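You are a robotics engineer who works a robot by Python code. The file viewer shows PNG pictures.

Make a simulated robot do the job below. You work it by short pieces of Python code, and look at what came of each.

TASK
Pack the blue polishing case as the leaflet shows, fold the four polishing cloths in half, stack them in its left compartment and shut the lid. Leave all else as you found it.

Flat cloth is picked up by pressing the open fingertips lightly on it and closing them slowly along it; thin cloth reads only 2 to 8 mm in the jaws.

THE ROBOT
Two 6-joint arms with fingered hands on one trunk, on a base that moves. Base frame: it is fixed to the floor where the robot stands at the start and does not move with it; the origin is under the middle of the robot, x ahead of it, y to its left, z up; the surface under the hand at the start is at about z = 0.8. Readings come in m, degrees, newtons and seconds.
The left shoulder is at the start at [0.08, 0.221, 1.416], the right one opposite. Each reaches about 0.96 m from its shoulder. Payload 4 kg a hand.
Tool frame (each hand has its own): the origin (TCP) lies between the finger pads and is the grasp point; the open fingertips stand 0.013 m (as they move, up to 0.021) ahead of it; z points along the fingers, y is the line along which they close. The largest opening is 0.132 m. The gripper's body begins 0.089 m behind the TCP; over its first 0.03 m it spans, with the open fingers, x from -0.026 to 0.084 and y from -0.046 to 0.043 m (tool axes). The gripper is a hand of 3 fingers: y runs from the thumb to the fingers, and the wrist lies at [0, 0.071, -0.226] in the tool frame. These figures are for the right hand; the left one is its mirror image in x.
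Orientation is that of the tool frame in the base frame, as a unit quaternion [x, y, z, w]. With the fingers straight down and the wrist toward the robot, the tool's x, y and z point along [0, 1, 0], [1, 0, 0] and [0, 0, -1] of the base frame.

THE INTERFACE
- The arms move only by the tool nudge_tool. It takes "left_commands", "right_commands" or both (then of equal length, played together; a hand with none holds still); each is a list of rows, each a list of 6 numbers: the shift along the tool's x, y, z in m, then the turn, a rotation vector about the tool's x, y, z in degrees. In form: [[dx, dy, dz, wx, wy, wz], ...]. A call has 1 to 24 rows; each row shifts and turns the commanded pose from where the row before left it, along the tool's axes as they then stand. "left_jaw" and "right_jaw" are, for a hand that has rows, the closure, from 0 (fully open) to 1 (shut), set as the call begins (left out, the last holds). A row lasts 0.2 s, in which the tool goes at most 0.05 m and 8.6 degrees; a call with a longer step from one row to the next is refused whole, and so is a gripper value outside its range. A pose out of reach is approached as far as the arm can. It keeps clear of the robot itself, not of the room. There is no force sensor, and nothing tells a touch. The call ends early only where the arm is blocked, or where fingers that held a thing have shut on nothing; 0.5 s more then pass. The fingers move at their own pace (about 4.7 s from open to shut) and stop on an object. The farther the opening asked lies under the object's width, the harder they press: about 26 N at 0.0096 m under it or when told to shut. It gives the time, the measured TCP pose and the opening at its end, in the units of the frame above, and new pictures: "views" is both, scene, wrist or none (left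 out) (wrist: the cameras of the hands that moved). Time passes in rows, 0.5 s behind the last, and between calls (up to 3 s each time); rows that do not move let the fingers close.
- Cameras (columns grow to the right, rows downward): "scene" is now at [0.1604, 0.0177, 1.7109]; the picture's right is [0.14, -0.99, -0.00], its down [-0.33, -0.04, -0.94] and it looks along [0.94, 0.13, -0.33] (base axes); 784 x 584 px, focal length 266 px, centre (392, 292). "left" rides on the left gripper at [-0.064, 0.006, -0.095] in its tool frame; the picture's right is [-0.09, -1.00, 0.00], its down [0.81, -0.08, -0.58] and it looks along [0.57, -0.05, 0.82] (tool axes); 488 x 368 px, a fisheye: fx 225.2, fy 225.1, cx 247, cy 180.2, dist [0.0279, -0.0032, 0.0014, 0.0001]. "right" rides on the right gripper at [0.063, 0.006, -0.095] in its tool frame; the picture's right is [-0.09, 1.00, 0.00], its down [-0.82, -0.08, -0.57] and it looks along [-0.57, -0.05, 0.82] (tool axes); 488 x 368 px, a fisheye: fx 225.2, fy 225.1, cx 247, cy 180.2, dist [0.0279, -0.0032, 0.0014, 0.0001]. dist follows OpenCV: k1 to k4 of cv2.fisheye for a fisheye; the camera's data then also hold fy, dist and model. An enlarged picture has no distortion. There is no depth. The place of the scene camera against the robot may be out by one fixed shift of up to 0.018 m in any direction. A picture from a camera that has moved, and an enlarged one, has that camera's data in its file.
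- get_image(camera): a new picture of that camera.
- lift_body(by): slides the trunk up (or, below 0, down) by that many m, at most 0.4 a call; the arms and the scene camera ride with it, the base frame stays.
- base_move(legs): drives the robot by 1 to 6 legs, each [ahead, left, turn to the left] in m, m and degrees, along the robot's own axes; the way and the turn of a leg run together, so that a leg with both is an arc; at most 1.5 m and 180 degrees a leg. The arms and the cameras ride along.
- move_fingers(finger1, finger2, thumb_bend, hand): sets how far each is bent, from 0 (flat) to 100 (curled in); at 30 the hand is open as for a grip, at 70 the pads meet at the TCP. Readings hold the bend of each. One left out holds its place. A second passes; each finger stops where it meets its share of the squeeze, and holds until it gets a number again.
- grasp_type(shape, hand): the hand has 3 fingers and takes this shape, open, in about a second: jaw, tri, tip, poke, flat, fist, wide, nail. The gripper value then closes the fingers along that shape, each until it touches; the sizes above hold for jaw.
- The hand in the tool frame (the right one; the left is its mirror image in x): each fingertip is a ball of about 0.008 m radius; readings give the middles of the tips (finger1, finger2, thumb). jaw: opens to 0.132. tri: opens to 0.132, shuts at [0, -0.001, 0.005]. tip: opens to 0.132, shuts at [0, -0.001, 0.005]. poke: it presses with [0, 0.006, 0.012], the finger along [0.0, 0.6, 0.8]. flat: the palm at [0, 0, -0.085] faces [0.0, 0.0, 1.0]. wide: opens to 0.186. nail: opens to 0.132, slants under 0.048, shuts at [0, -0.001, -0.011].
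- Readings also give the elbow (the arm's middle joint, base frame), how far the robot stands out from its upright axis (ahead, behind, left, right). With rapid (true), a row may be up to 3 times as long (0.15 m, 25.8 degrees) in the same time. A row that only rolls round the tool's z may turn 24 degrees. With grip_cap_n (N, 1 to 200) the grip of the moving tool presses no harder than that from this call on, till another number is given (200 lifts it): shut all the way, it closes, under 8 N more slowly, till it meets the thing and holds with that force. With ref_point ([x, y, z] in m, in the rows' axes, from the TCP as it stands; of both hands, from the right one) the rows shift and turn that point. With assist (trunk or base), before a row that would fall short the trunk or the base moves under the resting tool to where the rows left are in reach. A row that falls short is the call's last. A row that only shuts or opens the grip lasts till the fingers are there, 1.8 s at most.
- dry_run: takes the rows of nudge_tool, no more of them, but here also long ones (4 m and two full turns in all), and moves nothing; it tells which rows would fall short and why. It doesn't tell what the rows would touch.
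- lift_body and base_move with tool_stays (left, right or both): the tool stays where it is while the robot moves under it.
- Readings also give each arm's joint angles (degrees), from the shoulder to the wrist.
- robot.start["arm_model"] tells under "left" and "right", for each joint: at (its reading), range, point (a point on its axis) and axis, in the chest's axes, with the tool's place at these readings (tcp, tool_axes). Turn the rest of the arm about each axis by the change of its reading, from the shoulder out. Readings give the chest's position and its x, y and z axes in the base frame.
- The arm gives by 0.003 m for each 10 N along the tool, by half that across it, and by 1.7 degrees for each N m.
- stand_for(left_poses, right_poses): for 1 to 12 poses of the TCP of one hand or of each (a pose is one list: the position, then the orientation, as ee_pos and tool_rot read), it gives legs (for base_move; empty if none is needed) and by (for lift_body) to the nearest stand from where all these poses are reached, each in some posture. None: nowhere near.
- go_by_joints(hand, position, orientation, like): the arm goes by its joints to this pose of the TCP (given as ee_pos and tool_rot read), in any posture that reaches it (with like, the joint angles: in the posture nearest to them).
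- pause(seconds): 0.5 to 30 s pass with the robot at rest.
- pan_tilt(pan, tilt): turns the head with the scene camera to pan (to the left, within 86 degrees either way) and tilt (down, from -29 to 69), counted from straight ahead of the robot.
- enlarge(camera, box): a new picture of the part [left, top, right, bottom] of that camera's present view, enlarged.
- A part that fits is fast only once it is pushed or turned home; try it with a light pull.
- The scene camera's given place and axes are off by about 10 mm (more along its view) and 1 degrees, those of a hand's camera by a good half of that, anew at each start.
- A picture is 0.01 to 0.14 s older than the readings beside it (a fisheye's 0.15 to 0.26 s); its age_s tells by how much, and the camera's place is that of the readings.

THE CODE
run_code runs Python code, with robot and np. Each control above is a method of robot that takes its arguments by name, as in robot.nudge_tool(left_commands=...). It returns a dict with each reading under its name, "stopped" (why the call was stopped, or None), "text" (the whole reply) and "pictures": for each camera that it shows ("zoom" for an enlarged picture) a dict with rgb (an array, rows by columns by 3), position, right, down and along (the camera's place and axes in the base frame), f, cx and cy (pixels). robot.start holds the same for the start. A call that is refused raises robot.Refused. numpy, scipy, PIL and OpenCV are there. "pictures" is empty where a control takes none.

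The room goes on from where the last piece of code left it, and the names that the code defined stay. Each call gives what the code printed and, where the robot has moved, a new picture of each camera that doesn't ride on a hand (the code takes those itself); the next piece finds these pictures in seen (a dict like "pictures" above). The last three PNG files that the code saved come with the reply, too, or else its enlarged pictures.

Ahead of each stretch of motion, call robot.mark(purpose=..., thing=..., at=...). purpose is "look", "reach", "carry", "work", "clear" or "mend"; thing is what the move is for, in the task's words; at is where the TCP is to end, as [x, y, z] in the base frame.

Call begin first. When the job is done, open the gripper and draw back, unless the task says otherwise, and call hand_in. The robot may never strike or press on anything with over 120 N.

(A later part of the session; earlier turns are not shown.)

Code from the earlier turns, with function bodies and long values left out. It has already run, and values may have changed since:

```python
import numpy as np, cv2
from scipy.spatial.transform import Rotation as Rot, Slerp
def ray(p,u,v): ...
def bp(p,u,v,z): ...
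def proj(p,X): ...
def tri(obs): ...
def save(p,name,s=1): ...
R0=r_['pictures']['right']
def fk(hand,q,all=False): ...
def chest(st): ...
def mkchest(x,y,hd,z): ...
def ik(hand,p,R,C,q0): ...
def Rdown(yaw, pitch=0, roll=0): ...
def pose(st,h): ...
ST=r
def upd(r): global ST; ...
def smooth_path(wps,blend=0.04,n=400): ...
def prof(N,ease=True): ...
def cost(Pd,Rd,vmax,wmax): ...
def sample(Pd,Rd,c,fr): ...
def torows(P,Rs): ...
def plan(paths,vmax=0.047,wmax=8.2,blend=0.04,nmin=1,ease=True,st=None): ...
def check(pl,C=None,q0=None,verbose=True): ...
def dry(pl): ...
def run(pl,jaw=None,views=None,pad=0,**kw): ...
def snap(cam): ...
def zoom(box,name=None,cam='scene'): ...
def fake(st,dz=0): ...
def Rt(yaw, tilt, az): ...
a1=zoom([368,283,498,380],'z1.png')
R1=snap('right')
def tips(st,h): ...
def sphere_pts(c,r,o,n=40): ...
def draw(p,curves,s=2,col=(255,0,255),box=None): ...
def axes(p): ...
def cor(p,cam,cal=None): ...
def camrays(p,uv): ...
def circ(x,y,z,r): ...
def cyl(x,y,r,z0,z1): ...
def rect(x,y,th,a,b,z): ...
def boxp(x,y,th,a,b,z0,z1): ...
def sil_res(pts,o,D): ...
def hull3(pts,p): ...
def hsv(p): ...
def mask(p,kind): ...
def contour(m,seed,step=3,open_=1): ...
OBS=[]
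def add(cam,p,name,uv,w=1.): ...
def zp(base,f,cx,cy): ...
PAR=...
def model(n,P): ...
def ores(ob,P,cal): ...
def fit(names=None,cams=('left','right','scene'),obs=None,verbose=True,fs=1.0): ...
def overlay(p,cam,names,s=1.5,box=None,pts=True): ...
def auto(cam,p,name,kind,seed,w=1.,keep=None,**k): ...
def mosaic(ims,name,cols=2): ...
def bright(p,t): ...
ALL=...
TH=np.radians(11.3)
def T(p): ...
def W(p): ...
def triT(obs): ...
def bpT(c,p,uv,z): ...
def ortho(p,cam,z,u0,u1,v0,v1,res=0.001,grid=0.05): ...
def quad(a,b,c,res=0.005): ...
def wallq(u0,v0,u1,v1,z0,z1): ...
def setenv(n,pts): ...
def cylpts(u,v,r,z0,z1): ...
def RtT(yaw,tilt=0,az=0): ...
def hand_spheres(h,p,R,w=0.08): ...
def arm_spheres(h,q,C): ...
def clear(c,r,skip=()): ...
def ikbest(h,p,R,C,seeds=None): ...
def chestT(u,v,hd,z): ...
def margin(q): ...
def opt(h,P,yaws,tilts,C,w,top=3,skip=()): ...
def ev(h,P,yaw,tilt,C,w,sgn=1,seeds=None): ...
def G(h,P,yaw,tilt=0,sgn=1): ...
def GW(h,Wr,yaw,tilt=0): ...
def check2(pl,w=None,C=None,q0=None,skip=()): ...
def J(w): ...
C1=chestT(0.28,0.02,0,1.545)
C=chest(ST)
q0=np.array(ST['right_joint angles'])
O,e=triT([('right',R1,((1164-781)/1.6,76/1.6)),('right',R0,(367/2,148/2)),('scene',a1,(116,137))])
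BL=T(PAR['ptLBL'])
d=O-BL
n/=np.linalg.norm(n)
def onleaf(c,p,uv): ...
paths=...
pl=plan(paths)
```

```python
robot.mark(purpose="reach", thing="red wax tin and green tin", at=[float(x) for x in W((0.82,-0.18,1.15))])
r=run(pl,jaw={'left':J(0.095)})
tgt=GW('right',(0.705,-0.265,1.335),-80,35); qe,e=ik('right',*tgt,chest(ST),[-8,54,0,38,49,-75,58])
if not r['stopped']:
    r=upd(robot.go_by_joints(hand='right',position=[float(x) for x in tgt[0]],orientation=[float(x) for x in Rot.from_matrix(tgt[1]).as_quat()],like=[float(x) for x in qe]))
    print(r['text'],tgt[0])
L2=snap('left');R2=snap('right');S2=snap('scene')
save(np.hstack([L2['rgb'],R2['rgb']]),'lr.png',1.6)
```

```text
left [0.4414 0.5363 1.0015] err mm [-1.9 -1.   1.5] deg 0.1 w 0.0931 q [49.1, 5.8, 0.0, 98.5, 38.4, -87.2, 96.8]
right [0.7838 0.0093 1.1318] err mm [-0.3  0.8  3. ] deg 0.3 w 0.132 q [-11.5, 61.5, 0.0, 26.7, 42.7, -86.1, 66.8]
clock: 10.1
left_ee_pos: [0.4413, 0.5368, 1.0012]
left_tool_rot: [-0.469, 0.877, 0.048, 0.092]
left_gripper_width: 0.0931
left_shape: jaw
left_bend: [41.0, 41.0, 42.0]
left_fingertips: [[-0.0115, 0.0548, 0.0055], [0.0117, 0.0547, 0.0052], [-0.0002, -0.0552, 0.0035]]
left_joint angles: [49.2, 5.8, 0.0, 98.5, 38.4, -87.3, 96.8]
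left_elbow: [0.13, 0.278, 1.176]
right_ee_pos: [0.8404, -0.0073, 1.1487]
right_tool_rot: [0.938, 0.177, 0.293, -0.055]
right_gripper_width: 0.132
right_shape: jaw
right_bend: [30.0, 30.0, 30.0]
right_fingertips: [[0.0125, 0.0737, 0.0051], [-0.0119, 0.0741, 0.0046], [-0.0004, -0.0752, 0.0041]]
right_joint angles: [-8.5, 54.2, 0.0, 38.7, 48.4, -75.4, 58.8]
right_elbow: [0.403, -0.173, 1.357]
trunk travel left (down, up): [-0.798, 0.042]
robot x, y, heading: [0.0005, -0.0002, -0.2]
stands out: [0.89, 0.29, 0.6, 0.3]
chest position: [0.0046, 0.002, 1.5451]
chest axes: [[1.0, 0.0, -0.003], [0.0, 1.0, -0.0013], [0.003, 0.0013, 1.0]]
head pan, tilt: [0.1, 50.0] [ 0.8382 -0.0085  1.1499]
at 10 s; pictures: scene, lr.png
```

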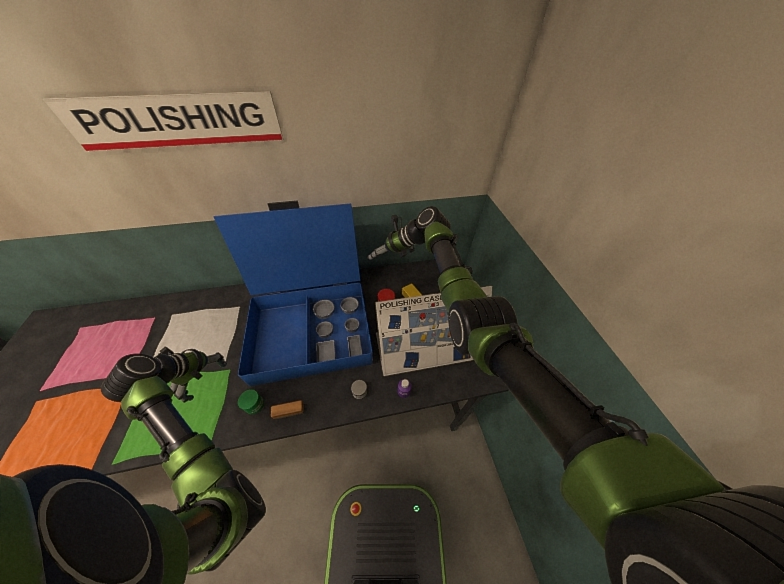

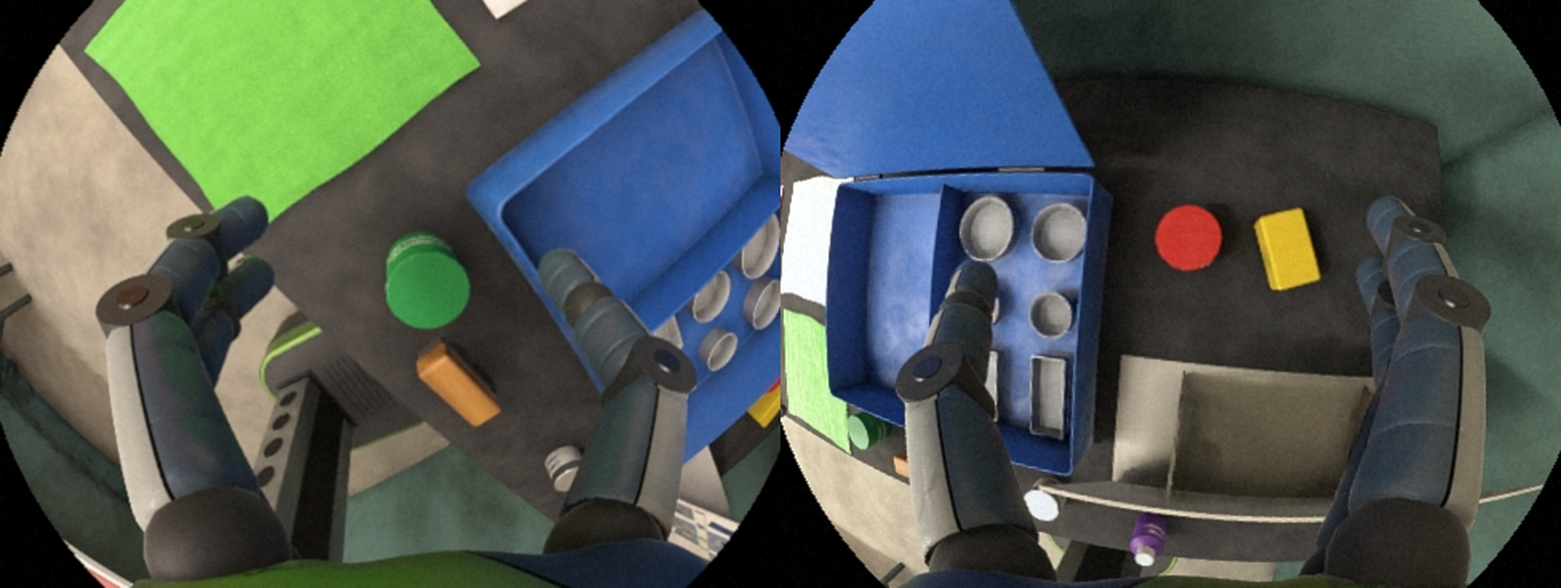

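```python
LZ4=zoom([225,135,330,275],None,'left'); RZ4=zoom([225,105,345,195],None,'right'); RZ5=zoom([100,110,200,285],None,'right')
SZ2=zoom([230,335,380,430]); SZ3=zoom([235,275,385,390]); LZ5=zoom([400,125,488,240],None,'left')
mosaic([LZ4['rgb'],RZ4['rgb'],RZ5['rgb']],'t.png',3); mosaic([SZ2['rgb'],SZ3['rgb']],'t2.png')
```

```text
at 10 s; pictures: t.png, t2.png
```

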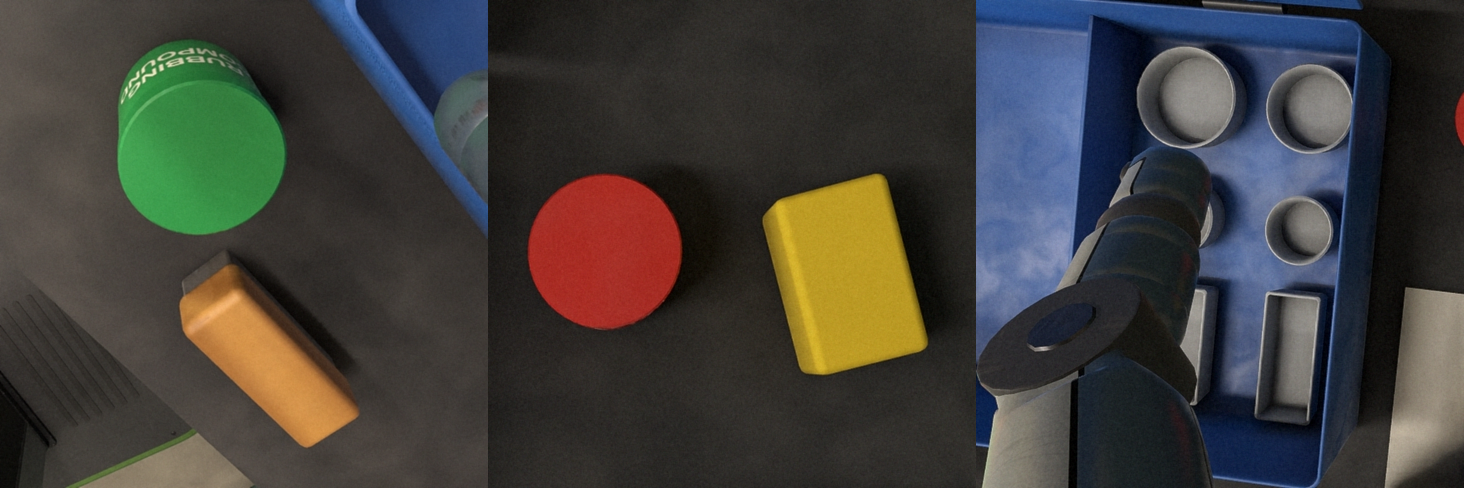

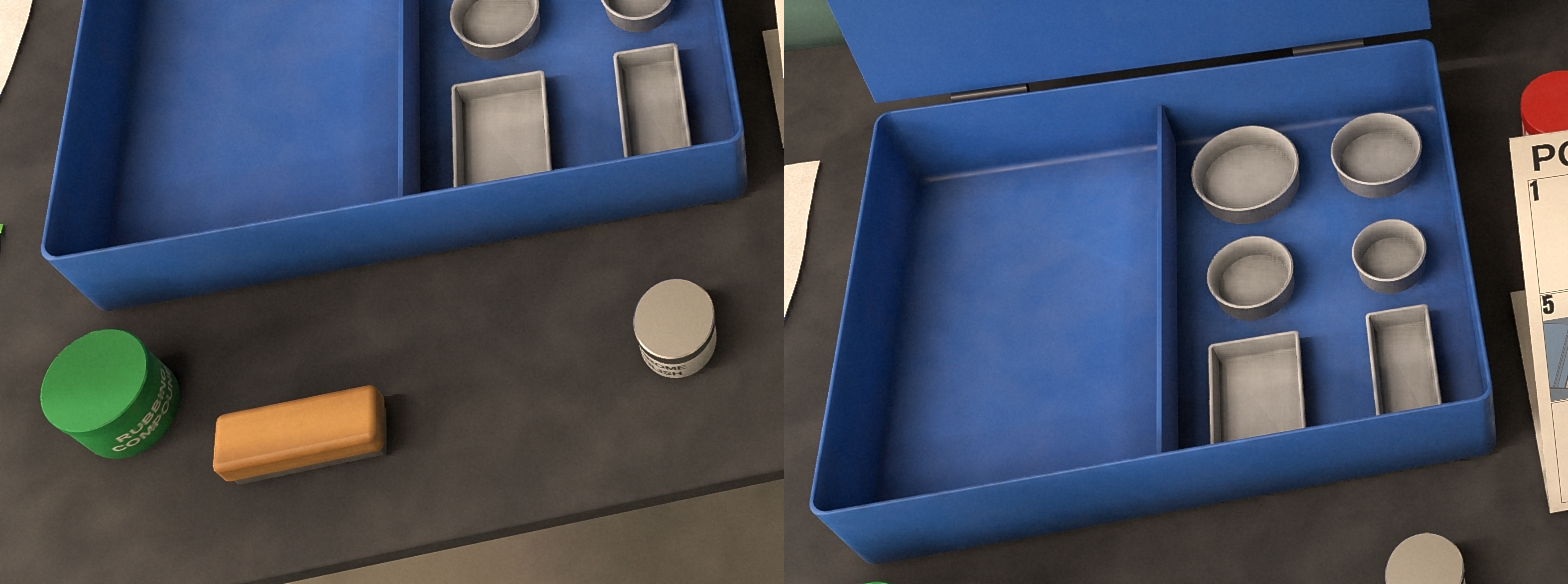

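```python
_m0=mask
def mask(p,kind):
    c=cv2.GaussianBlur(p['rgb'],(0,0),0.7).astype(float)+2; r,g,b=c[...,0],c[...,1],c[...,2]
    if kind=='orange': return (r/b>1.75)&(r/g>1.25)&(r>60)
    return _m0(p,kind)
_md0=model
def model(n,P):
    if n=='bru':
        x,y,t,a,b,h,hb=P[n]; zt=P['zt'][0]; e=0.002
        return np.vstack([rect(x,y,t,a-2*e,b,zt+hb+e),rect(x,y,t,a,b-2*e,zt+hb+e),rect(x,y,t,a-2*e,b,zt+h-e),rect(x,y,t,a,b-2*e,zt+h-e),rect(x,y,t,a-3*e,b-3*e,zt+h),rect(x,y,t,a-3*e,b-3*e,zt+hb)])
    if n=='yel':
        x,y,t,a,b,h=P[n]; zt=P['zt'][0]; e=0.002
        return np.vstack([rect(x,y,t,a-2*e,b,zt+e),rect(x,y,t,a,b-2*e,zt+e),rect(x,y,t,a-2*e,b,zt+h-e),rect(x,y,t,a,b-2*e,zt+h-e),rect(x,y,t,a-3*e,b-3*e,zt+h),rect(x,y,t,a-3*e,b-3*e,zt)])
    return _md0(n,P)
auto('left',LZ4,'grn','green',(200,160)); auto('left',LZ4,'bru','orange',(270,360))
auto('scene',SZ2,'grn','green',(95,380),keep=lambda u,v:~((u>105)&(v>360)&(v<455))); auto('scene',SZ2,'bru','orange',(300,425))
auto('right',RZ4,'red','red',(116,250)); auto('right',RZ4,'yel','yellow',(365,270))
auto('right',RZ5,'cR','notblue',(213,96),keep=lambda u,v:(v<140)&(u<240)) if False else None
add('right',RZ5,'cR^',[(161,92),(168,66),(188,50),(210,46),(238,56),(256,80),(259,108),(248,134),(222,149),(185,140),(167,118)])
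add('right',RZ5,'cG^',[(290,108),(297,82),(315,68),(336,64),(361,75),(368,140),(348,152),(325,153),(301,138)])
auto('right',RZ5,'cP','notblue',(325,230)); auto('right',RZ5,'pB','notblue',(313,355))
for n,s in dict(cR=(460,170),cG=(592,152),cJ=(466,275),cP=(605,254)).items(): auto('scene',SZ3,n,'notblue',s)
for n,s in dict(pB=(618,360),pS=(472,385)).items(): auto('scene',SZ3,n,'notblue',s,keep=lambda u,v:v<(398 if n=='pB' else 424))
add('scene',SZ2,'jar^',[(675,279),(700,286),(714,308),(712,335),(697,354),(675,359),(648,350),(634,325),(638,298),(655,283)])
PAR['grn']=list(W((0.49,0.385,0))[:2])+[0.033,0.055]; PAR['bru']=list(W((0.47,0.25,0))[:2])+[1.77,0.1,0.036,0.035,0.015]
OBS[:]=[o for o in OBS if not(o['name']=='pur' and o['cam']=='right')]
fit(['grn','bru'],cams=(),obs=[o for o in OBS if o['name'] in('grn','bru')],fs=5,verbose=False)
fit(fs=2,verbose=False);fit()
for k in ['cR','cG','cJ','cP','pS','pB','red','yel','jar','pur','grn','bru']: print(k,T(PAR[k][:2]+[0])[:2])
mosaic([overlay(LZ4,'left',['grn','grn^','bru'],1),overlay(RZ4,'right',['red','yel'],1),overlay(RZ5,'right',ALL[:6]+ALL[11:17],1)],'t.png',3)
mosaic([overlay(SZ2,'scene',['grn','grn^','bru','jar','jar^'],1),overlay(SZ3,'scene',ALL[:6]+ALL[11:17],1)],'t2.png')
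```

```text
zt [0.8067] sd mm [1.4]
zf [0.8122] sd mm [1.2]
zr [0.8301] sd mm [1.]
th [0.1979] sd mm [6.4]
cR [0.8281 0.2831 0.0453] sd mm [0.9 0.8 0.3]
cG [0.8502 0.1729 0.0392] sd mm [0.8 0.6 0.3]
cJ [0.7239 0.2627 0.0342] sd mm [0.6 0.8 0.3]
cP [0.7459 0.1519 0.0302] sd mm [0.6 0.6 0.2]
pS [0.6127 0.2407 0.1057 0.0697] sd mm [0.7 0.8 1.2 0.7]
pB [0.6359 0.1297 0.1125 0.0506] sd mm [0.6 0.6 1.1 0.4]
red [0.8877 0.0102 0.0388 0.0413] sd mm [0.8 0.5 0.3 1.8]
yel [ 0.9112 -0.1073  0.5457  0.0882  0.0559  0.041 ] sd mm [ 0.8  0.5 14.3  1.1  1.1  1.8]
jar [0.4752 0.1004 0.0268 0.0401] sd mm [0.6 0.8 0.3 1.9]
pur [ 0.4775 -0.0586  0.023   0.1876  0.0121  0.0638  0.0795] sd mm [ 0.7  0.6  0.5 99.8  0.4  2.   1.8]
grn [0.4282 0.4605 0.0318 0.0585] sd mm [0.6 0.8 0.5 2.6]
bru [0.4057 0.3352 1.7755 0.0983 0.0348 0.0396 0.0115] sd mm [ 0.6  0.9 11.8  1.6  1.1  2.2  2.6]
ptLBL [0.5332 0.0157 0.8077] sd mm [0.7 0.8 2. ]
ptLTL [0.6829 0.0434 1.0652] sd mm [7.8 1.1 9.7]
left [-6.6  4.1 -1.6] [-0.33  0.72  0.95] sd [0.7 0.5 0.8] [0.14 0.16 0.11]
right [0.7 3.6 0.6] [ 0.02 -0.35 -0.14] sd [0.7 0.5 0.6] [0.11 0.09 0.09]
scene [-0.  -2.9  7.4] [-0.28  0.88 -0.47] sd [2.1 2.7 1.9] [0.13 0.11 0.1 ]
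[('l', 'Lf1', 0.3), ('l', 'Lf2', 0.3), ('l', 'Lth', 0.7), ('r', 'Rf1', 0.5), ('r', 'Rf2', 0.8), ('r', 'Rth', 0.5), ('l', 'cG', 0.3), ('l', 'cP', 0.2), ('l', 'cR', 0.4), ('l', 'cJ', 0.5), ('l', 'pB', 0.2), ('l', 'pS', 0.3), ('l', 'cG', 0.7), ('l', 'cP', 0.5), ('l', 'cR', 0.7), ('l', 'cJ', 0.6), ('s', 'cG', 0.6), ('s', 'cP', 0.5), ('s', 'pB', 0.2), ('s', 'pS', 0.2), ('s', 'cP', 0.4), ('s', 'pB', 0.3), ('r', 'cG', 1.0), ('r', 'red', 0.2), ('r', 'yel', 0.3), ('r', 'red', 0.4), ('r', 'yel', 0.5), ('s', 'red', 0.1), ('l', 'red', 0.5), ('s', 'cJ', 0.7), ('r', 'jar', 0.3), ('s', 'jar', 0.3), ('s', 'jar', 0.4), ('s', 'pur', 0.5), ('s', 'pur', 0.4), ('r', 'cap', 0.4), ('s', 'cap', 0.2), ('s', 'cap', 0.2), ('s', 'ptLBL', 0.3), ('r', 'ptLBL', 0.4), ('s', 'ptLBL', 0.3), ('s', 'ptLBL', 0.2), ('s', 'ptLBL', 0.2), ('s', 'ptLTL', 0.0), ('s', 'ptLTL', 0.1), ('s', 'ptLTL', 0.1), ('l', 'grn', 0.4), ('l', 'bru', 0.2), ('s', 'grn', 0.2), ('s', 'bru', 0.3), ('r', 'red', 0.2), ('r', 'yel', 0.4), ('r', 'cR^', 1.1), ('r', 'cG^', 0.6), ('r', 'cP', 2.2), ('r', 'pB', 2.8), ('s', 'cR', 0.5), ('s', 'cG', 0.5), ('s', 'cJ', 0.4), ('s', 'cP', 0.5), ('s', 'pB', 0.2), ('s', 'pS', 0.3), ('s', 'jar^', 0.6)]
cR [0.8675 0.1153]
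cG [0.8676 0.0029]
cJ [0.7614 0.1158]
cP [0.7612 0.0028]
pS [0.648  0.1159]
pB [0.649  0.0026]
red [ 0.8725 -0.1639]
yel [ 0.8725 -0.2838]
jar [0.4857 0.0053]
pur [ 0.4568 -0.1511]
grn [0.5102 0.3677]
bru [0.4635 0.2492]
at 10 s; pictures: t.png, t2.png
```

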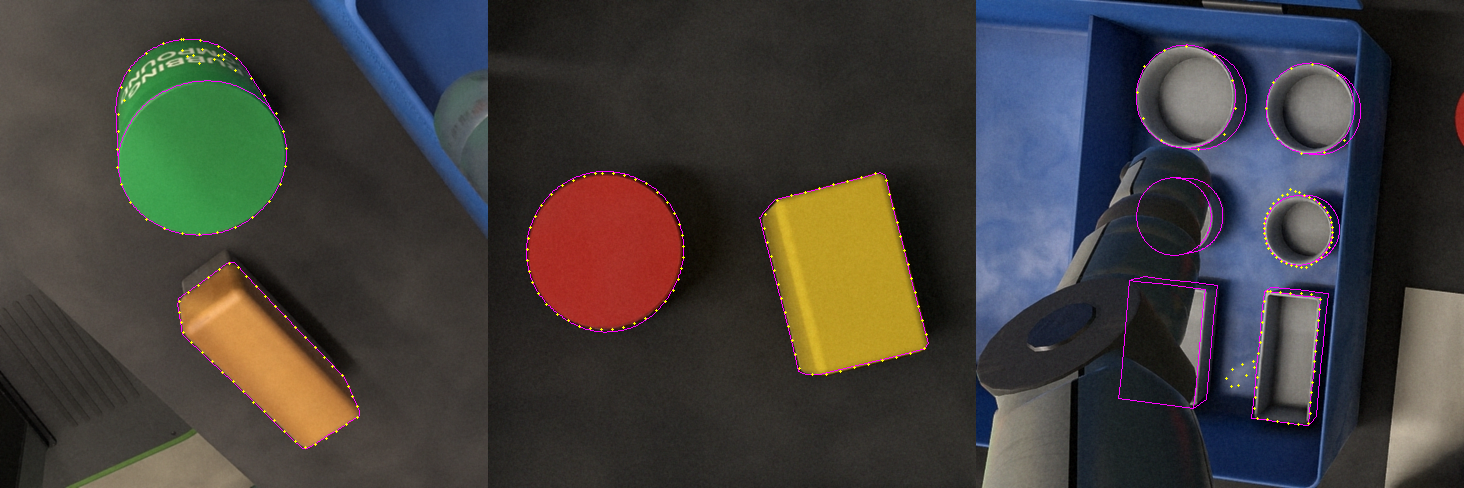

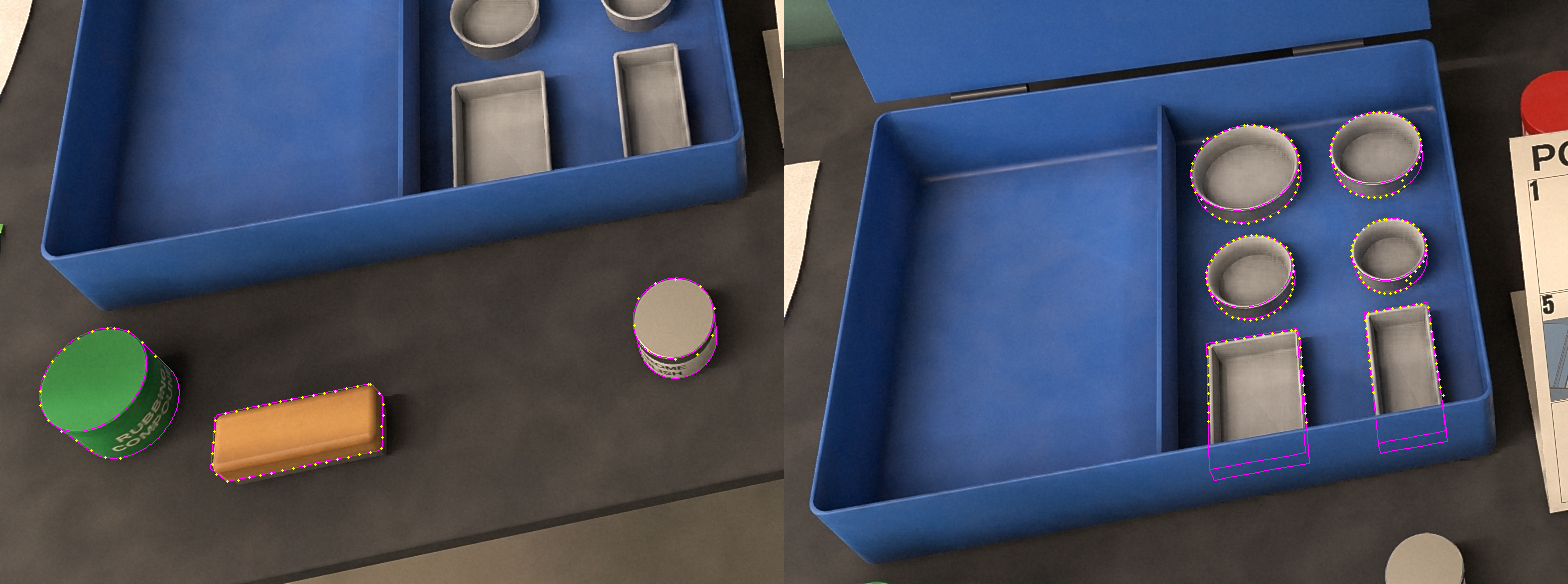

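```python
OBS[:]=[o for o in OBS if not(o['name'] in('cP','pB') and o['cam']=='right')]; PAR['pur'][3]=0.055
def leg(u,v,hd=0):
    x,y,h=ST['robot x, y, heading']; d=W([u,v,0])[:2]-[x,y]; th=np.radians(hd+np.degrees(TH)-h); a=np.radians(h)+th/2
    k=np.sinc(th/2/np.pi); return [float((np.cos(a)*d[0]+np.sin(a)*d[1])/k),float((-np.sin(a)*d[0]+np.cos(a)*d[1])/k),float(np.degrees(th))]
lg=leg(0.28,0.02); print(lg)
robot.mark(purpose="reach", thing="red wax tin", at=ST['right_ee_pos'])
r=upd(robot.base_move(legs=[lg],tool_stays='both')); print(r['text']); print(T(ST['robot x, y, heading'][:2]+[0]))
L3=snap('left');R3=snap('right');S3=snap('scene')
save(np.hstack([overlay(L3,'left',['grn','bru','cJ','cP','cR'],1.6),overlay(R3,'right',ALL,1.6)]),'lr.png')
```

```text
[0.27657312398279643, 0.04828044849254824, 11.500000000000002]
clock: 16.4
left_ee_pos: [0.4315, 0.5378, 1.0023]
left_tool_rot: [-0.475, 0.873, 0.049, 0.094]
left_gripper_width: 0.0931
left_shape: jaw
left_bend: [41.0, 41.0, 42.0]
left_fingertips: [[-0.0115, 0.0548, 0.0055], [0.0117, 0.0547, 0.0052], [-0.0002, -0.0552, 0.0035]]
left_joint angles: [66.1, -22.7, 0.0, 125.4, 42.9, -104.0, 74.9]
left_elbow: [0.274, 0.202, 1.185]
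right_ee_pos: [0.8352, -0.0022, 1.1489]
right_tool_rot: [0.936, 0.182, 0.295, -0.059]
right_gripper_width: 0.132
right_shape: jaw
right_bend: [30.0, 30.0, 30.0]
right_fingertips: [[0.0125, 0.0737, 0.0051], [-0.0119, 0.0741, 0.0046], [-0.0004, -0.0752, 0.0041]]
right_joint angles: [11.1, 1.6, 0.0, 123.0, 50.9, -102.0, 77.6]
right_elbow: [0.437, -0.1219, 1.171]
trunk travel left (down, up): [-0.798, 0.042]
robot x, y, heading: [0.2619, 0.0739, 12.1]
stands out: [0.58, 0.29, 0.5, 0.35]
chest position: [0.2663, 0.0766, 1.5451]
chest axes: [[0.9779, 0.2092, -0.0013], [-0.2092, 0.9779, 0.0], [0.0013, 0.0003, 1.0]]
head pan, tilt: [0.1, 50.0]
[0.2713 0.0211 0.    ]
at 16 s; pictures: scene, lr.png
```

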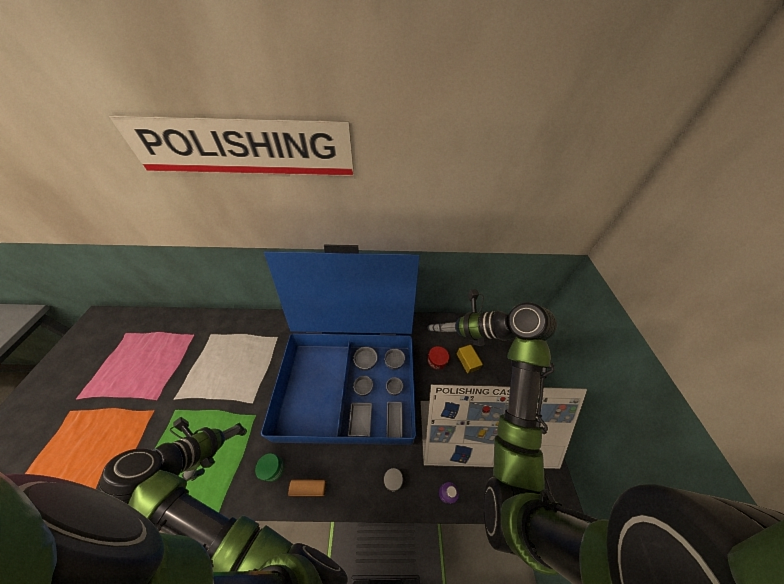

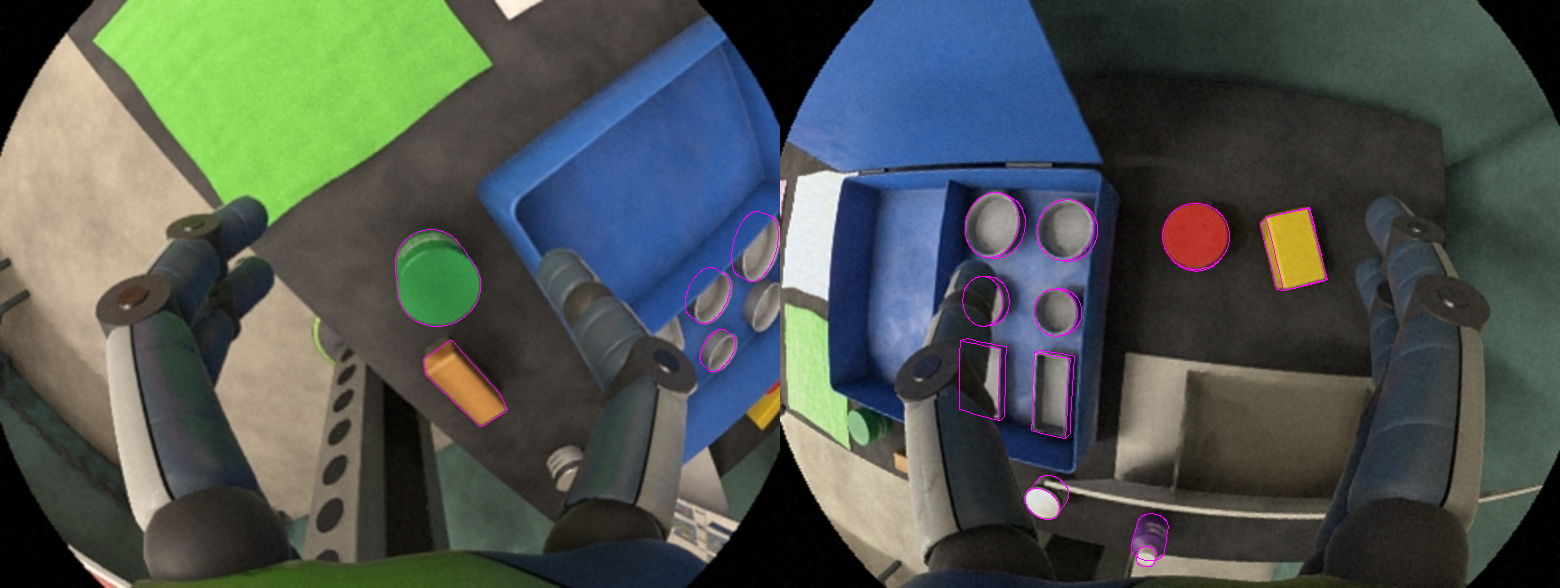

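```python
p=zoom([505,380,595,447],'t.png')
SZ4=zoom([335,335,495,445]); SZ5=zoom([245,440,470,520])
mosaic([overlay(SZ4,'scene',ALL,1),overlay(SZ5,'scene',['grn','grn^','bru','jar','jar^','pur','cap'],1)],'t2.png')
```

```text
at 16 s; pictures: t.png, t2.png
```

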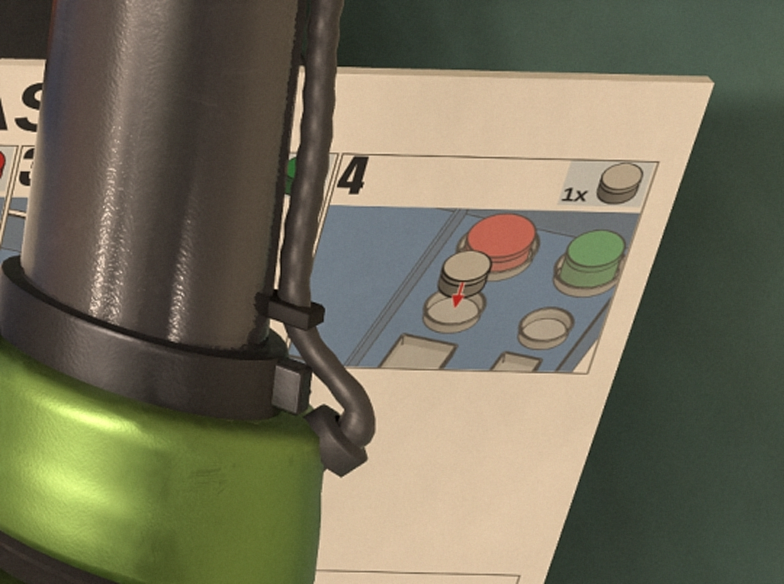

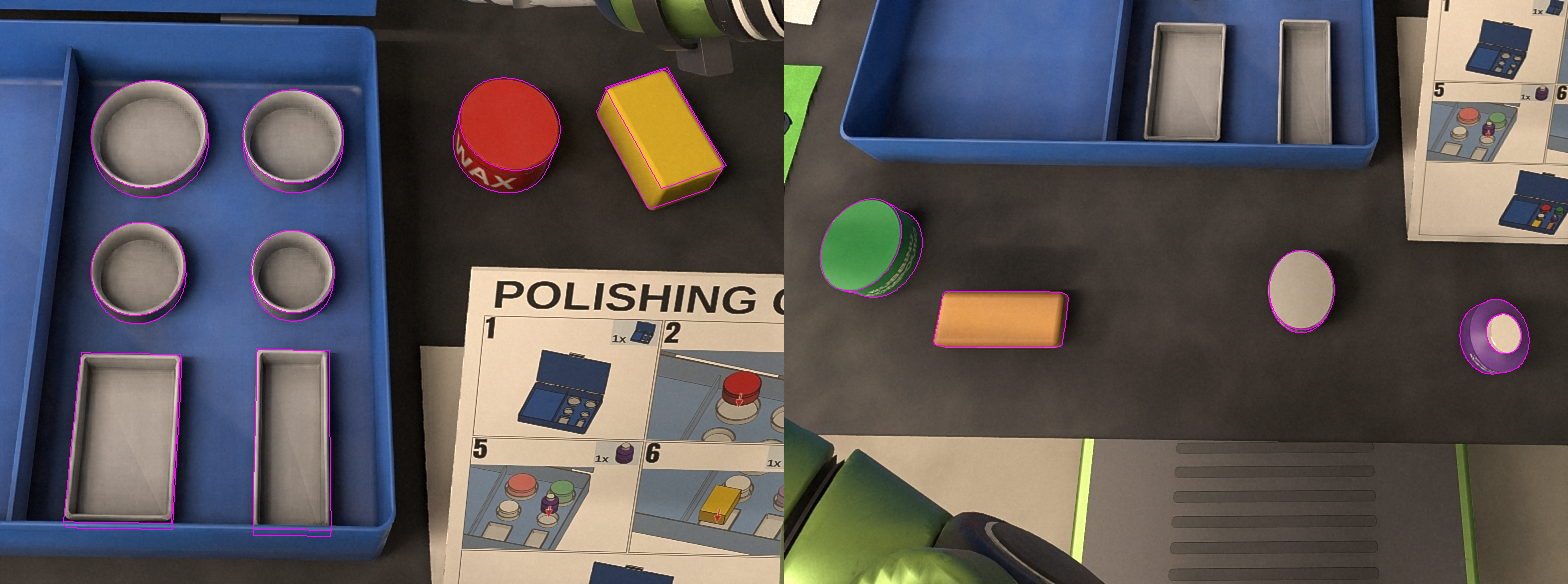

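```python
for n,s in dict(cR=(150,135),cG=(293,138),cJ=(139,272),cP=(293,273)).items(): auto('scene',SZ4,n,'notblue',s)
for n,s in dict(pB=(292,430),pS=(125,430)).items(): auto('scene',SZ4,n,'notblue',s,keep=lambda u,v:v<512)
auto('scene',SZ4,'red','red',(510,120),keep=lambda u,v:(v<150)|(u>520)); auto('scene',SZ4,'yel','yellow',(660,130))
auto('scene',SZ5,'grn','green',(75,245),keep=lambda u,v:(u<85)|(v<225)); auto('scene',SZ5,'bru','orange',(215,320))
add('scene',SZ5,'jar',contour(bright(SZ5,85),(518,290))); add('scene',SZ5,'cap',contour(bright(SZ5,95),(720,333))); auto('scene',SZ5,'pur','purple',(690,340),keep=lambda u,v:u<705)
fit(fs=1.5,verbose=False);fit()
POS={k:T(PAR[k][:2]+[0])[:2] for k in ['cR','cG','cJ','cP','pS','pB','red','yel','jar','pur','grn','bru']}; print(POS)
C=chest(ST)
for tilt in (6,9,12):
    print('red',[ev('right',(*POS['red'],0.843),y,tilt,C,0.10) for y in(-55,-62,-70,-80)])
    print('cR ',[ev('right',(*POS['cR'],0.849),y,tilt,C,0.09) for y in(-122,-128,-135)])
    print('spo',[ev('right',(*POS['yel'],0.842),-70,tilt,C,0.08)])
    print('grn',[ev('left',(*POS['grn'],0.853),y,tilt,C,0.09) for y in(100,120,135,150)])
    print('cG',[ev('left',(*POS['cG'],0.859),y,tilt,C,0.075) for y in(130,135,140)])
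```

```text
zt [0.8058] sd mm [1.2]
zf [0.8108] sd mm [1.]
zr [0.8286] sd mm [0.8]
th [0.1986] sd mm [5.5]
cR [0.8293 0.2844 0.0455] sd mm [0.6 0.6 0.3]
cG [0.8513 0.1736 0.0395] sd mm [0.6 0.5 0.2]
cJ [0.7247 0.2638 0.0344] sd mm [0.5 0.6 0.3]
cP [0.7469 0.1524 0.0303] sd mm [0.5 0.5 0.2]
pS [0.6129 0.2413 0.1057 0.0701] sd mm [0.6 0.5 1.2 0.5]
pB [0.6362 0.1301 0.1133 0.0509] sd mm [0.7 0.5 1.2 0.4]
red [0.8884 0.0104 0.0388 0.0419] sd mm [0.7 0.4 0.3 1.6]
yel [ 0.9114 -0.1072  0.5449  0.088   0.0557  0.042 ] sd mm [ 0.7  0.5 12.1  1.   0.9  1.7]
jar [0.4749 0.1006 0.0267 0.0404] sd mm [0.5 0.5 0.3 1.7]
pur [ 0.4772 -0.0589  0.0229  0.1845  0.0122  0.064   0.0795] sd mm [ 0.5  0.5  0.4 99.6  0.3  1.8  1.6]
grn [0.4272 0.4609 0.0318 0.0596] sd mm [0.4 0.5 0.4 1.9]
bru [0.4046 0.3355 1.7752 0.0989 0.0358 0.0394 0.0133] sd mm [0.4 0.6 9.5 1.3 0.8 1.9 2.2]
ptLBL [0.533  0.0155 0.8069] sd mm [0.7 0.7 1.7]
ptLTL [0.6825 0.0434 1.0652] sd mm [7.7 1.1 9.5]
left [-6.8  4.  -1.1] [-0.38  0.65  0.97] sd [0.6 0.5 0.7] [0.13 0.13 0.1 ]
right [0.6 3.8 0.7] [ 0.09 -0.35 -0.1 ] sd [0.7 0.6 0.6] [0.11 0.09 0.08]
scene [ 0.9 -1.2  5.5] [-0.19  0.82 -0.52] sd [1.7 1.9 0.8] [0.1  0.08 0.06]
[('l', 'Lf1', 0.3), ('l', 'Lf2', 0.4), ('l', 'Lth', 0.3), ('r', 'Rf1', 0.5), ('r', 'Rf2', 0.8), ('r', 'Rth', 0.4), ('l', 'cG', 0.4), ('l', 'cP', 0.3), ('l', 'cR', 0.4), ('l', 'cJ', 0.6), ('l', 'pB', 0.2), ('l', 'pS', 0.6), ('l', 'cG', 0.6), ('l', 'cP', 0.4), ('l', 'cR', 0.7), ('l', 'cJ', 0.6), ('s', 'cG', 0.6), ('s', 'cP', 0.5), ('s', 'pB', 0.2), ('s', 'pS', 0.2), ('s', 'cP', 0.4), ('s', 'pB', 0.3), ('r', 'cG', 0.9), ('r', 'red', 0.1), ('r', 'yel', 0.1), ('r', 'red', 0.5), ('r', 'yel', 0.5), ('s', 'red', 0.2), ('l', 'red', 0.4), ('s', 'cJ', 0.7), ('r', 'jar', 0.6), ('s', 'jar', 0.5), ('s', 'jar', 0.2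), ('s', 'pur', 0.3), ('s', 'pur', 0.3), ('r', 'cap', 0.2), ('s', 'cap', 0.3), ('s', 'cap', 0.2), ('s', 'ptLBL', 0.3), ('r', 'ptLBL', 0.2), ('s', 'ptLBL', 0.3), ('s', 'ptLBL', 0.1), ('s', 'ptLBL', 0.2), ('s', 'ptLTL', 0.0), ('s', 'ptLTL', 0.1), ('s', 'ptLTL', 0.1), ('l', 'grn', 0.4), ('l', 'bru', 0.4), ('s', 'grn', 0.2), ('s', 'bru', 0.2), ('r', 'red', 0.4), ('r', 'yel', 0.5), ('r', 'cR^', 1.1), ('r', 'cG^', 0.9), ('s', 'cR', 0.4), ('s', 'cG', 0.5), ('s', 'cJ', 0.4), ('s', 'cP', 0.5), ('s', 'pB', 0.2), ('s', 'pS', 0.2), ('s', 'jar^', 0.8), ('s', 'cR', 0.7), ('s', 'cG', 0.4), ('s', 'cJ', 0.5), ('s', 'cP', 0.4), ('s', 'pB', 0.2), ('s', 'pS', 0.4), ('s', 'red', 0.4), ('s', 'yel', 0.3), ('s', 'grn', 0.2), ('s', 'bru', 0.4), ('s', 'jar', 0.5), ('s', 'cap', 0.1), ('s', 'pur', 0.4)]
{'cR': array([0.869 , 0.1164]), 'cG': array([0.8689, 0.0034]), 'cJ': array([0.7624, 0.1167]), 'cP': array([0.7623, 0.0031]), 'pS': array([0.6483, 0.1165]), 'pB': array([0.6493, 0.003 ]), 'red': array([ 0.8732, -0.1639]), 'yel': array([ 0.8727, -0.2838]), 'jar': array([0.4854, 0.0056]), 'pur': array([ 0.4564, -0.1512]), 'grn': array([0.5092, 0.3683]), 'bru': array([0.4625, 0.2497])}
red ['x', '-62/6 h0.046 a0.057lea el25 j7 43', '-70/6 h0.043 a0.041lea el33 j7 51', '-80/6 h0.041 a0.027lea el40 j7 60']
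cR  ['-122/6 h0.007 a0.069lea el32 j7 130', '-128/6 h0.010 a0.071lea el33 j7 142', '-135/6 h0.010 a0.076lea el32 j7 158']
spo ['x']
grn ['100/6 h0.051 a0.119cas el99 j7 42', '120/6 h0.035 a0.122cas el102 j7 56', '135/6 h0.025 a0.124cas el103 j7 66', '150/6 h0.016 a0.124cas el105 j7 77']
cG ['130/6 h0.010 a0.077lid el50 j7 139', '135/6 h0.013 a0.078lid el50 j7 148', '140/6 h0.012 a0.078lid el50 j7 157']
red ['-55/9 h0.049 a0.058lea el23 j7 35', '-62/9 h0.046 a0.041lea el32 j7 43', '-70/9 h0.043 a0.029lea el38 j7 50', '-80/9 h0.041 a0.017lea el44 j7 59']
cR  ['-122/9 h0.006 a0.069lea el35 j7 133', '-128/9 h0.009 a0.073lea el34 j7 146', '-135/9 h0.009 a0.079lea el33 j7 163']
spo ['-70/9 h0.121 a0.059lea el18 j7 35']
grn ['100/9 h0.052 a0.123cas el100 j7 38', '120/9 h0.035 a0.126cas el102 j7 52', '135/9 h0.024 a0.127cas el104 j7 63', '150/9 h0.016 a0.126cas el105 j7 75']
cG ['130/9 h0.009 a0.084lid el51 j7 141', '135/9 h0.011 a0.084lid el51 j7 151', '140/9 h0.012 a0.084lid el51 j7 161']
red ['-55/12 h0.049 a0.043lea el30 j7 34', '-62/12 h0.046 a0.030lea el36 j7 41', '-70/12 h0.043 a0.019lea el42 j7 48', '-80/12 h0.040 a0.007lea el48 j7 57']
cR  ['-122/12 h0.006 a0.070lea el36 j7 137', '-128/12 h0.009 a0.076lea el35 j7 151', '-135/12 h0.009 a0.083lea el33 j7 169']
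spo ['-70/12 h0.115 a0.040lea el27 j7 35']
grn ['100/12 h0.051 a0.127cas el100 j7 34', '120/12 h0.034 a0.130cas el103 j7 48', '135/12 h0.024 a0.130cas el104 j7 59', '150/12 h0.016 a0.128cas el106 j7 72']
cG ['130/12 h0.008 a0.090lid el52 j7 144', '135/12 h0.010 a0.090lid el52 j7 154', '140/12 h0.012 a0.089lid el51 j7 165']
at 16 s; pictures: none, as the robot has not moved
```

```python
g=robot.get_image(camera='scene'); print(g.keys(), g['text'])
q=cor(S3,'scene'); cs=[]
for h in('left','right'):
    c,r=arm_spheres(h,ST[h+'_joint angles'],chest(ST)); cs+=[sphere_pts(a_,b_,q['position']) for a_,b_ in list(zip(c,r))[7:]]
    c,r,_=hand_spheres(h,*pose(ST,h),ST[h+'_gripper_width']); cs+=[sphere_pts(a_,b_,q['position']) for a_,b_ in zip(c,r)]
save(draw(q,cs,2.5,box=[80,270,620,584]),'t.png')
def Pz(k,z,du=0,dv=0): return (POS[k][0]+du,POS[k][1]+dv,z)
paths={'left':[G('left',Pz('grn',0.94),108,7),G('left',Pz('grn',0.853),105,7)],
       'right':[G('right',Pz('red',1.03,-0.012),-68,18),G('right',Pz('red',0.92),-63,7),G('right',Pz('red',0.843),-63,7)]}
pl=plan(paths,vmax=0.035,blend=0.03); o=check2(pl,{'right':0.105,'left':0.093}); dry(pl)
```

```text
dict_keys(['stopped', 'text', 'taken', 'pictures']) taken
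left rows 11 maxerr 0.00 at 3 qmin [  57.  -25.    0.  101.   33. -111.   44.] qmax [  65.  -22.    0.  125.   43. -102.   76.] qend [  57.  -22.    0.  101.   33. -102.   44.] maxstep 4.0 elbow end [0.26 0.21 1.18] elbow zmin 1.18
right rows 11 maxerr 0.00 at 6 qmin [   5.    2.    0.   29.   37. -107.   45.] qmax [ 11.  34.   0. 122.  51. -83.  77.] qend [  5.  34.   0.  29.  37. -83.  45.] maxstep 10.0 elbow end [ 0.63 -0.1   1.26] elbow zmin 1.17
    left hand clear (0.0459, 'case', 8) arm clear (0.1212, 'case', 11)
    right hand clear (0.0434, 'case', 9) arm clear (0.0454, 'leaflet', 10)
    between arms 0.247 at 0
every row is in reach
left fingertips at the last pose, as now bent (base frame): [[0.414, 0.517, 0.849], [0.392, 0.506, 0.846], [0.452, 0.412, 0.848]]
right fingertips at the last pose, as now bent (base frame): [[0.943, -0.04, 0.84], [0.924, -0.055, 0.838], [0.841, 0.069, 0.84]]
at 16 s; pictures: scene, t.png
```

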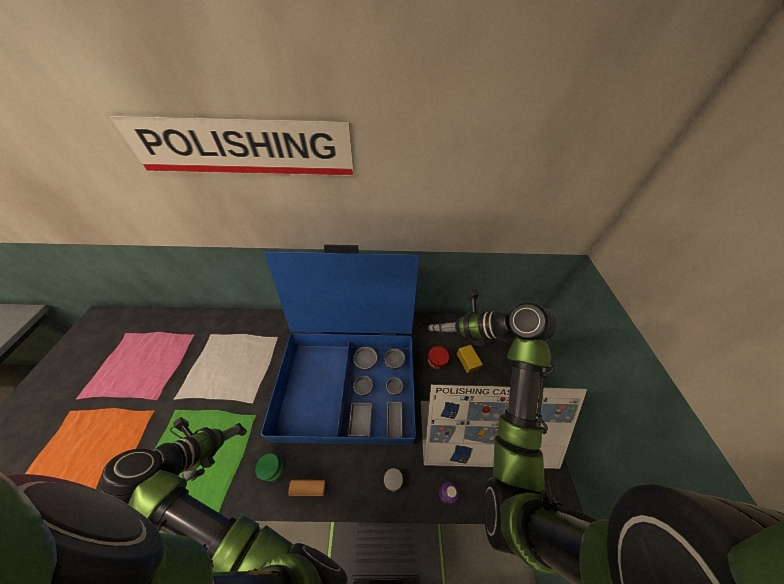

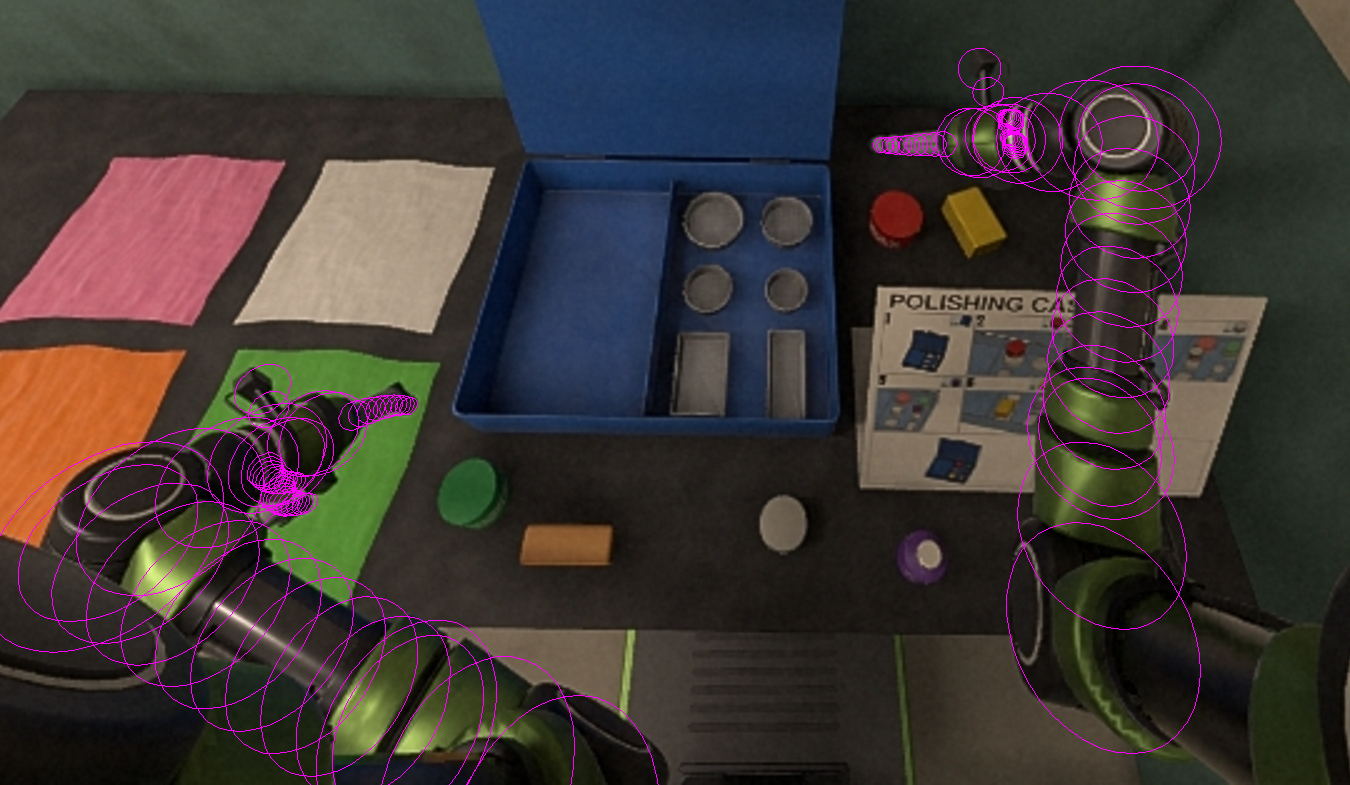

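```python
MNT={}
for h,p in(('left',L3),('right',R3)):
    P,R=pose(ST,h); MNT[h]=(R.T@(p['position']-P),R.T@axes(p)); print(h,MNT[h])
robot.mark(purpose="reach", thing="red wax tin and green tin", at=[float(x) for x in paths['right'][-1][0]])
r=run(pl,jaw={'right':J(0.105)})
def wrists(ln=(),rn=(),name='lr.png',s=1.6):
    global LW,RW
    LW=snap('left');RW=snap('right')
    save(np.hstack([overlay(LW,'left',ln,s),overlay(RW,'right',rn,s)]),name)
wrists(['grn','grn^','bru'],['red','red^','yel'])
print(r['text'])
```

```text
left (array([-0.0622,  0.0063, -0.0958]), array([[-0.0934,  0.8152,  0.5716],
       [-0.9956, -0.0771, -0.0528],
       [ 0.001 , -0.574 ,  0.8188]]))
right (array([ 0.0633,  0.0055, -0.0946]), array([[-0.093 , -0.8146, -0.5725],
       [ 0.9957, -0.0759, -0.0538],
       [ 0.0004, -0.5751,  0.8181]]))
left [0.4267 0.4618 0.8526] err mm [-0.5  0.9 -0.4] deg 0.4 w 0.0931 q [58.3, -22.9, 0.0, 100.9, 32.7, -102.2, 43.8]
right [0.8882 0.0099 0.8437] err mm [-0.2 -0.5  0.7] deg 0.2 w 0.1039 q [5.5, 31.3, 0.0, 34.3, 36.9, -85.4, 46.1]
clock: 19.8
left_ee_pos: [0.4267, 0.4618, 0.8526]
left_tool_rot: [-0.23, 0.971, 0.015, 0.058]
left_gripper_width: 0.0931
left_shape: jaw
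left_bend: [41.0, 41.0, 42.0]
left_fingertips: [[-0.0115, 0.0548, 0.0055], [0.0117, 0.0547, 0.0052], [-0.0002, -0.0552, 0.0035]]
left_joint angles: [58.3, -22.9, 0.0, 100.9, 32.7, -102.2, 43.8]
left_elbow: [0.259, 0.205, 1.185]
right_ee_pos: [0.8882, 0.0099, 0.8437]
right_tool_rot: [0.943, 0.326, 0.058, -0.021]
right_gripper_width: 0.1039
right_shape: jaw
right_bend: [39.0, 39.0, 38.0]
right_fingertips: [[0.0124, 0.0603, 0.0043], [-0.0117, 0.0606, 0.0052], [-0.0001, -0.0609, 0.0045]]
right_joint angles: [5.5, 31.3, 0.0, 34.3, 36.9, -85.4, 46.1]
right_elbow: [0.614, -0.097, 1.244]
left joints allow a turn about the tool's z of: [130.0, -60.0]
right joints allow a turn about the tool's z of: [110.0, -20.0]
trunk travel left (down, up): [-0.798, 0.042]
robot x, y, heading: [0.2619, 0.0739, 12.1]
stands out: [0.67, 0.29, 0.47, 0.33]
chest position: [0.2673, 0.0766, 1.5451]
chest axes: [[0.9779, 0.2092, -0.002], [-0.2092, 0.9779, 0.0001], [0.0019, 0.0003, 1.0]]
head pan, tilt: [0.1, 50.0]
at 20 s; pictures: scene, lr.png
```

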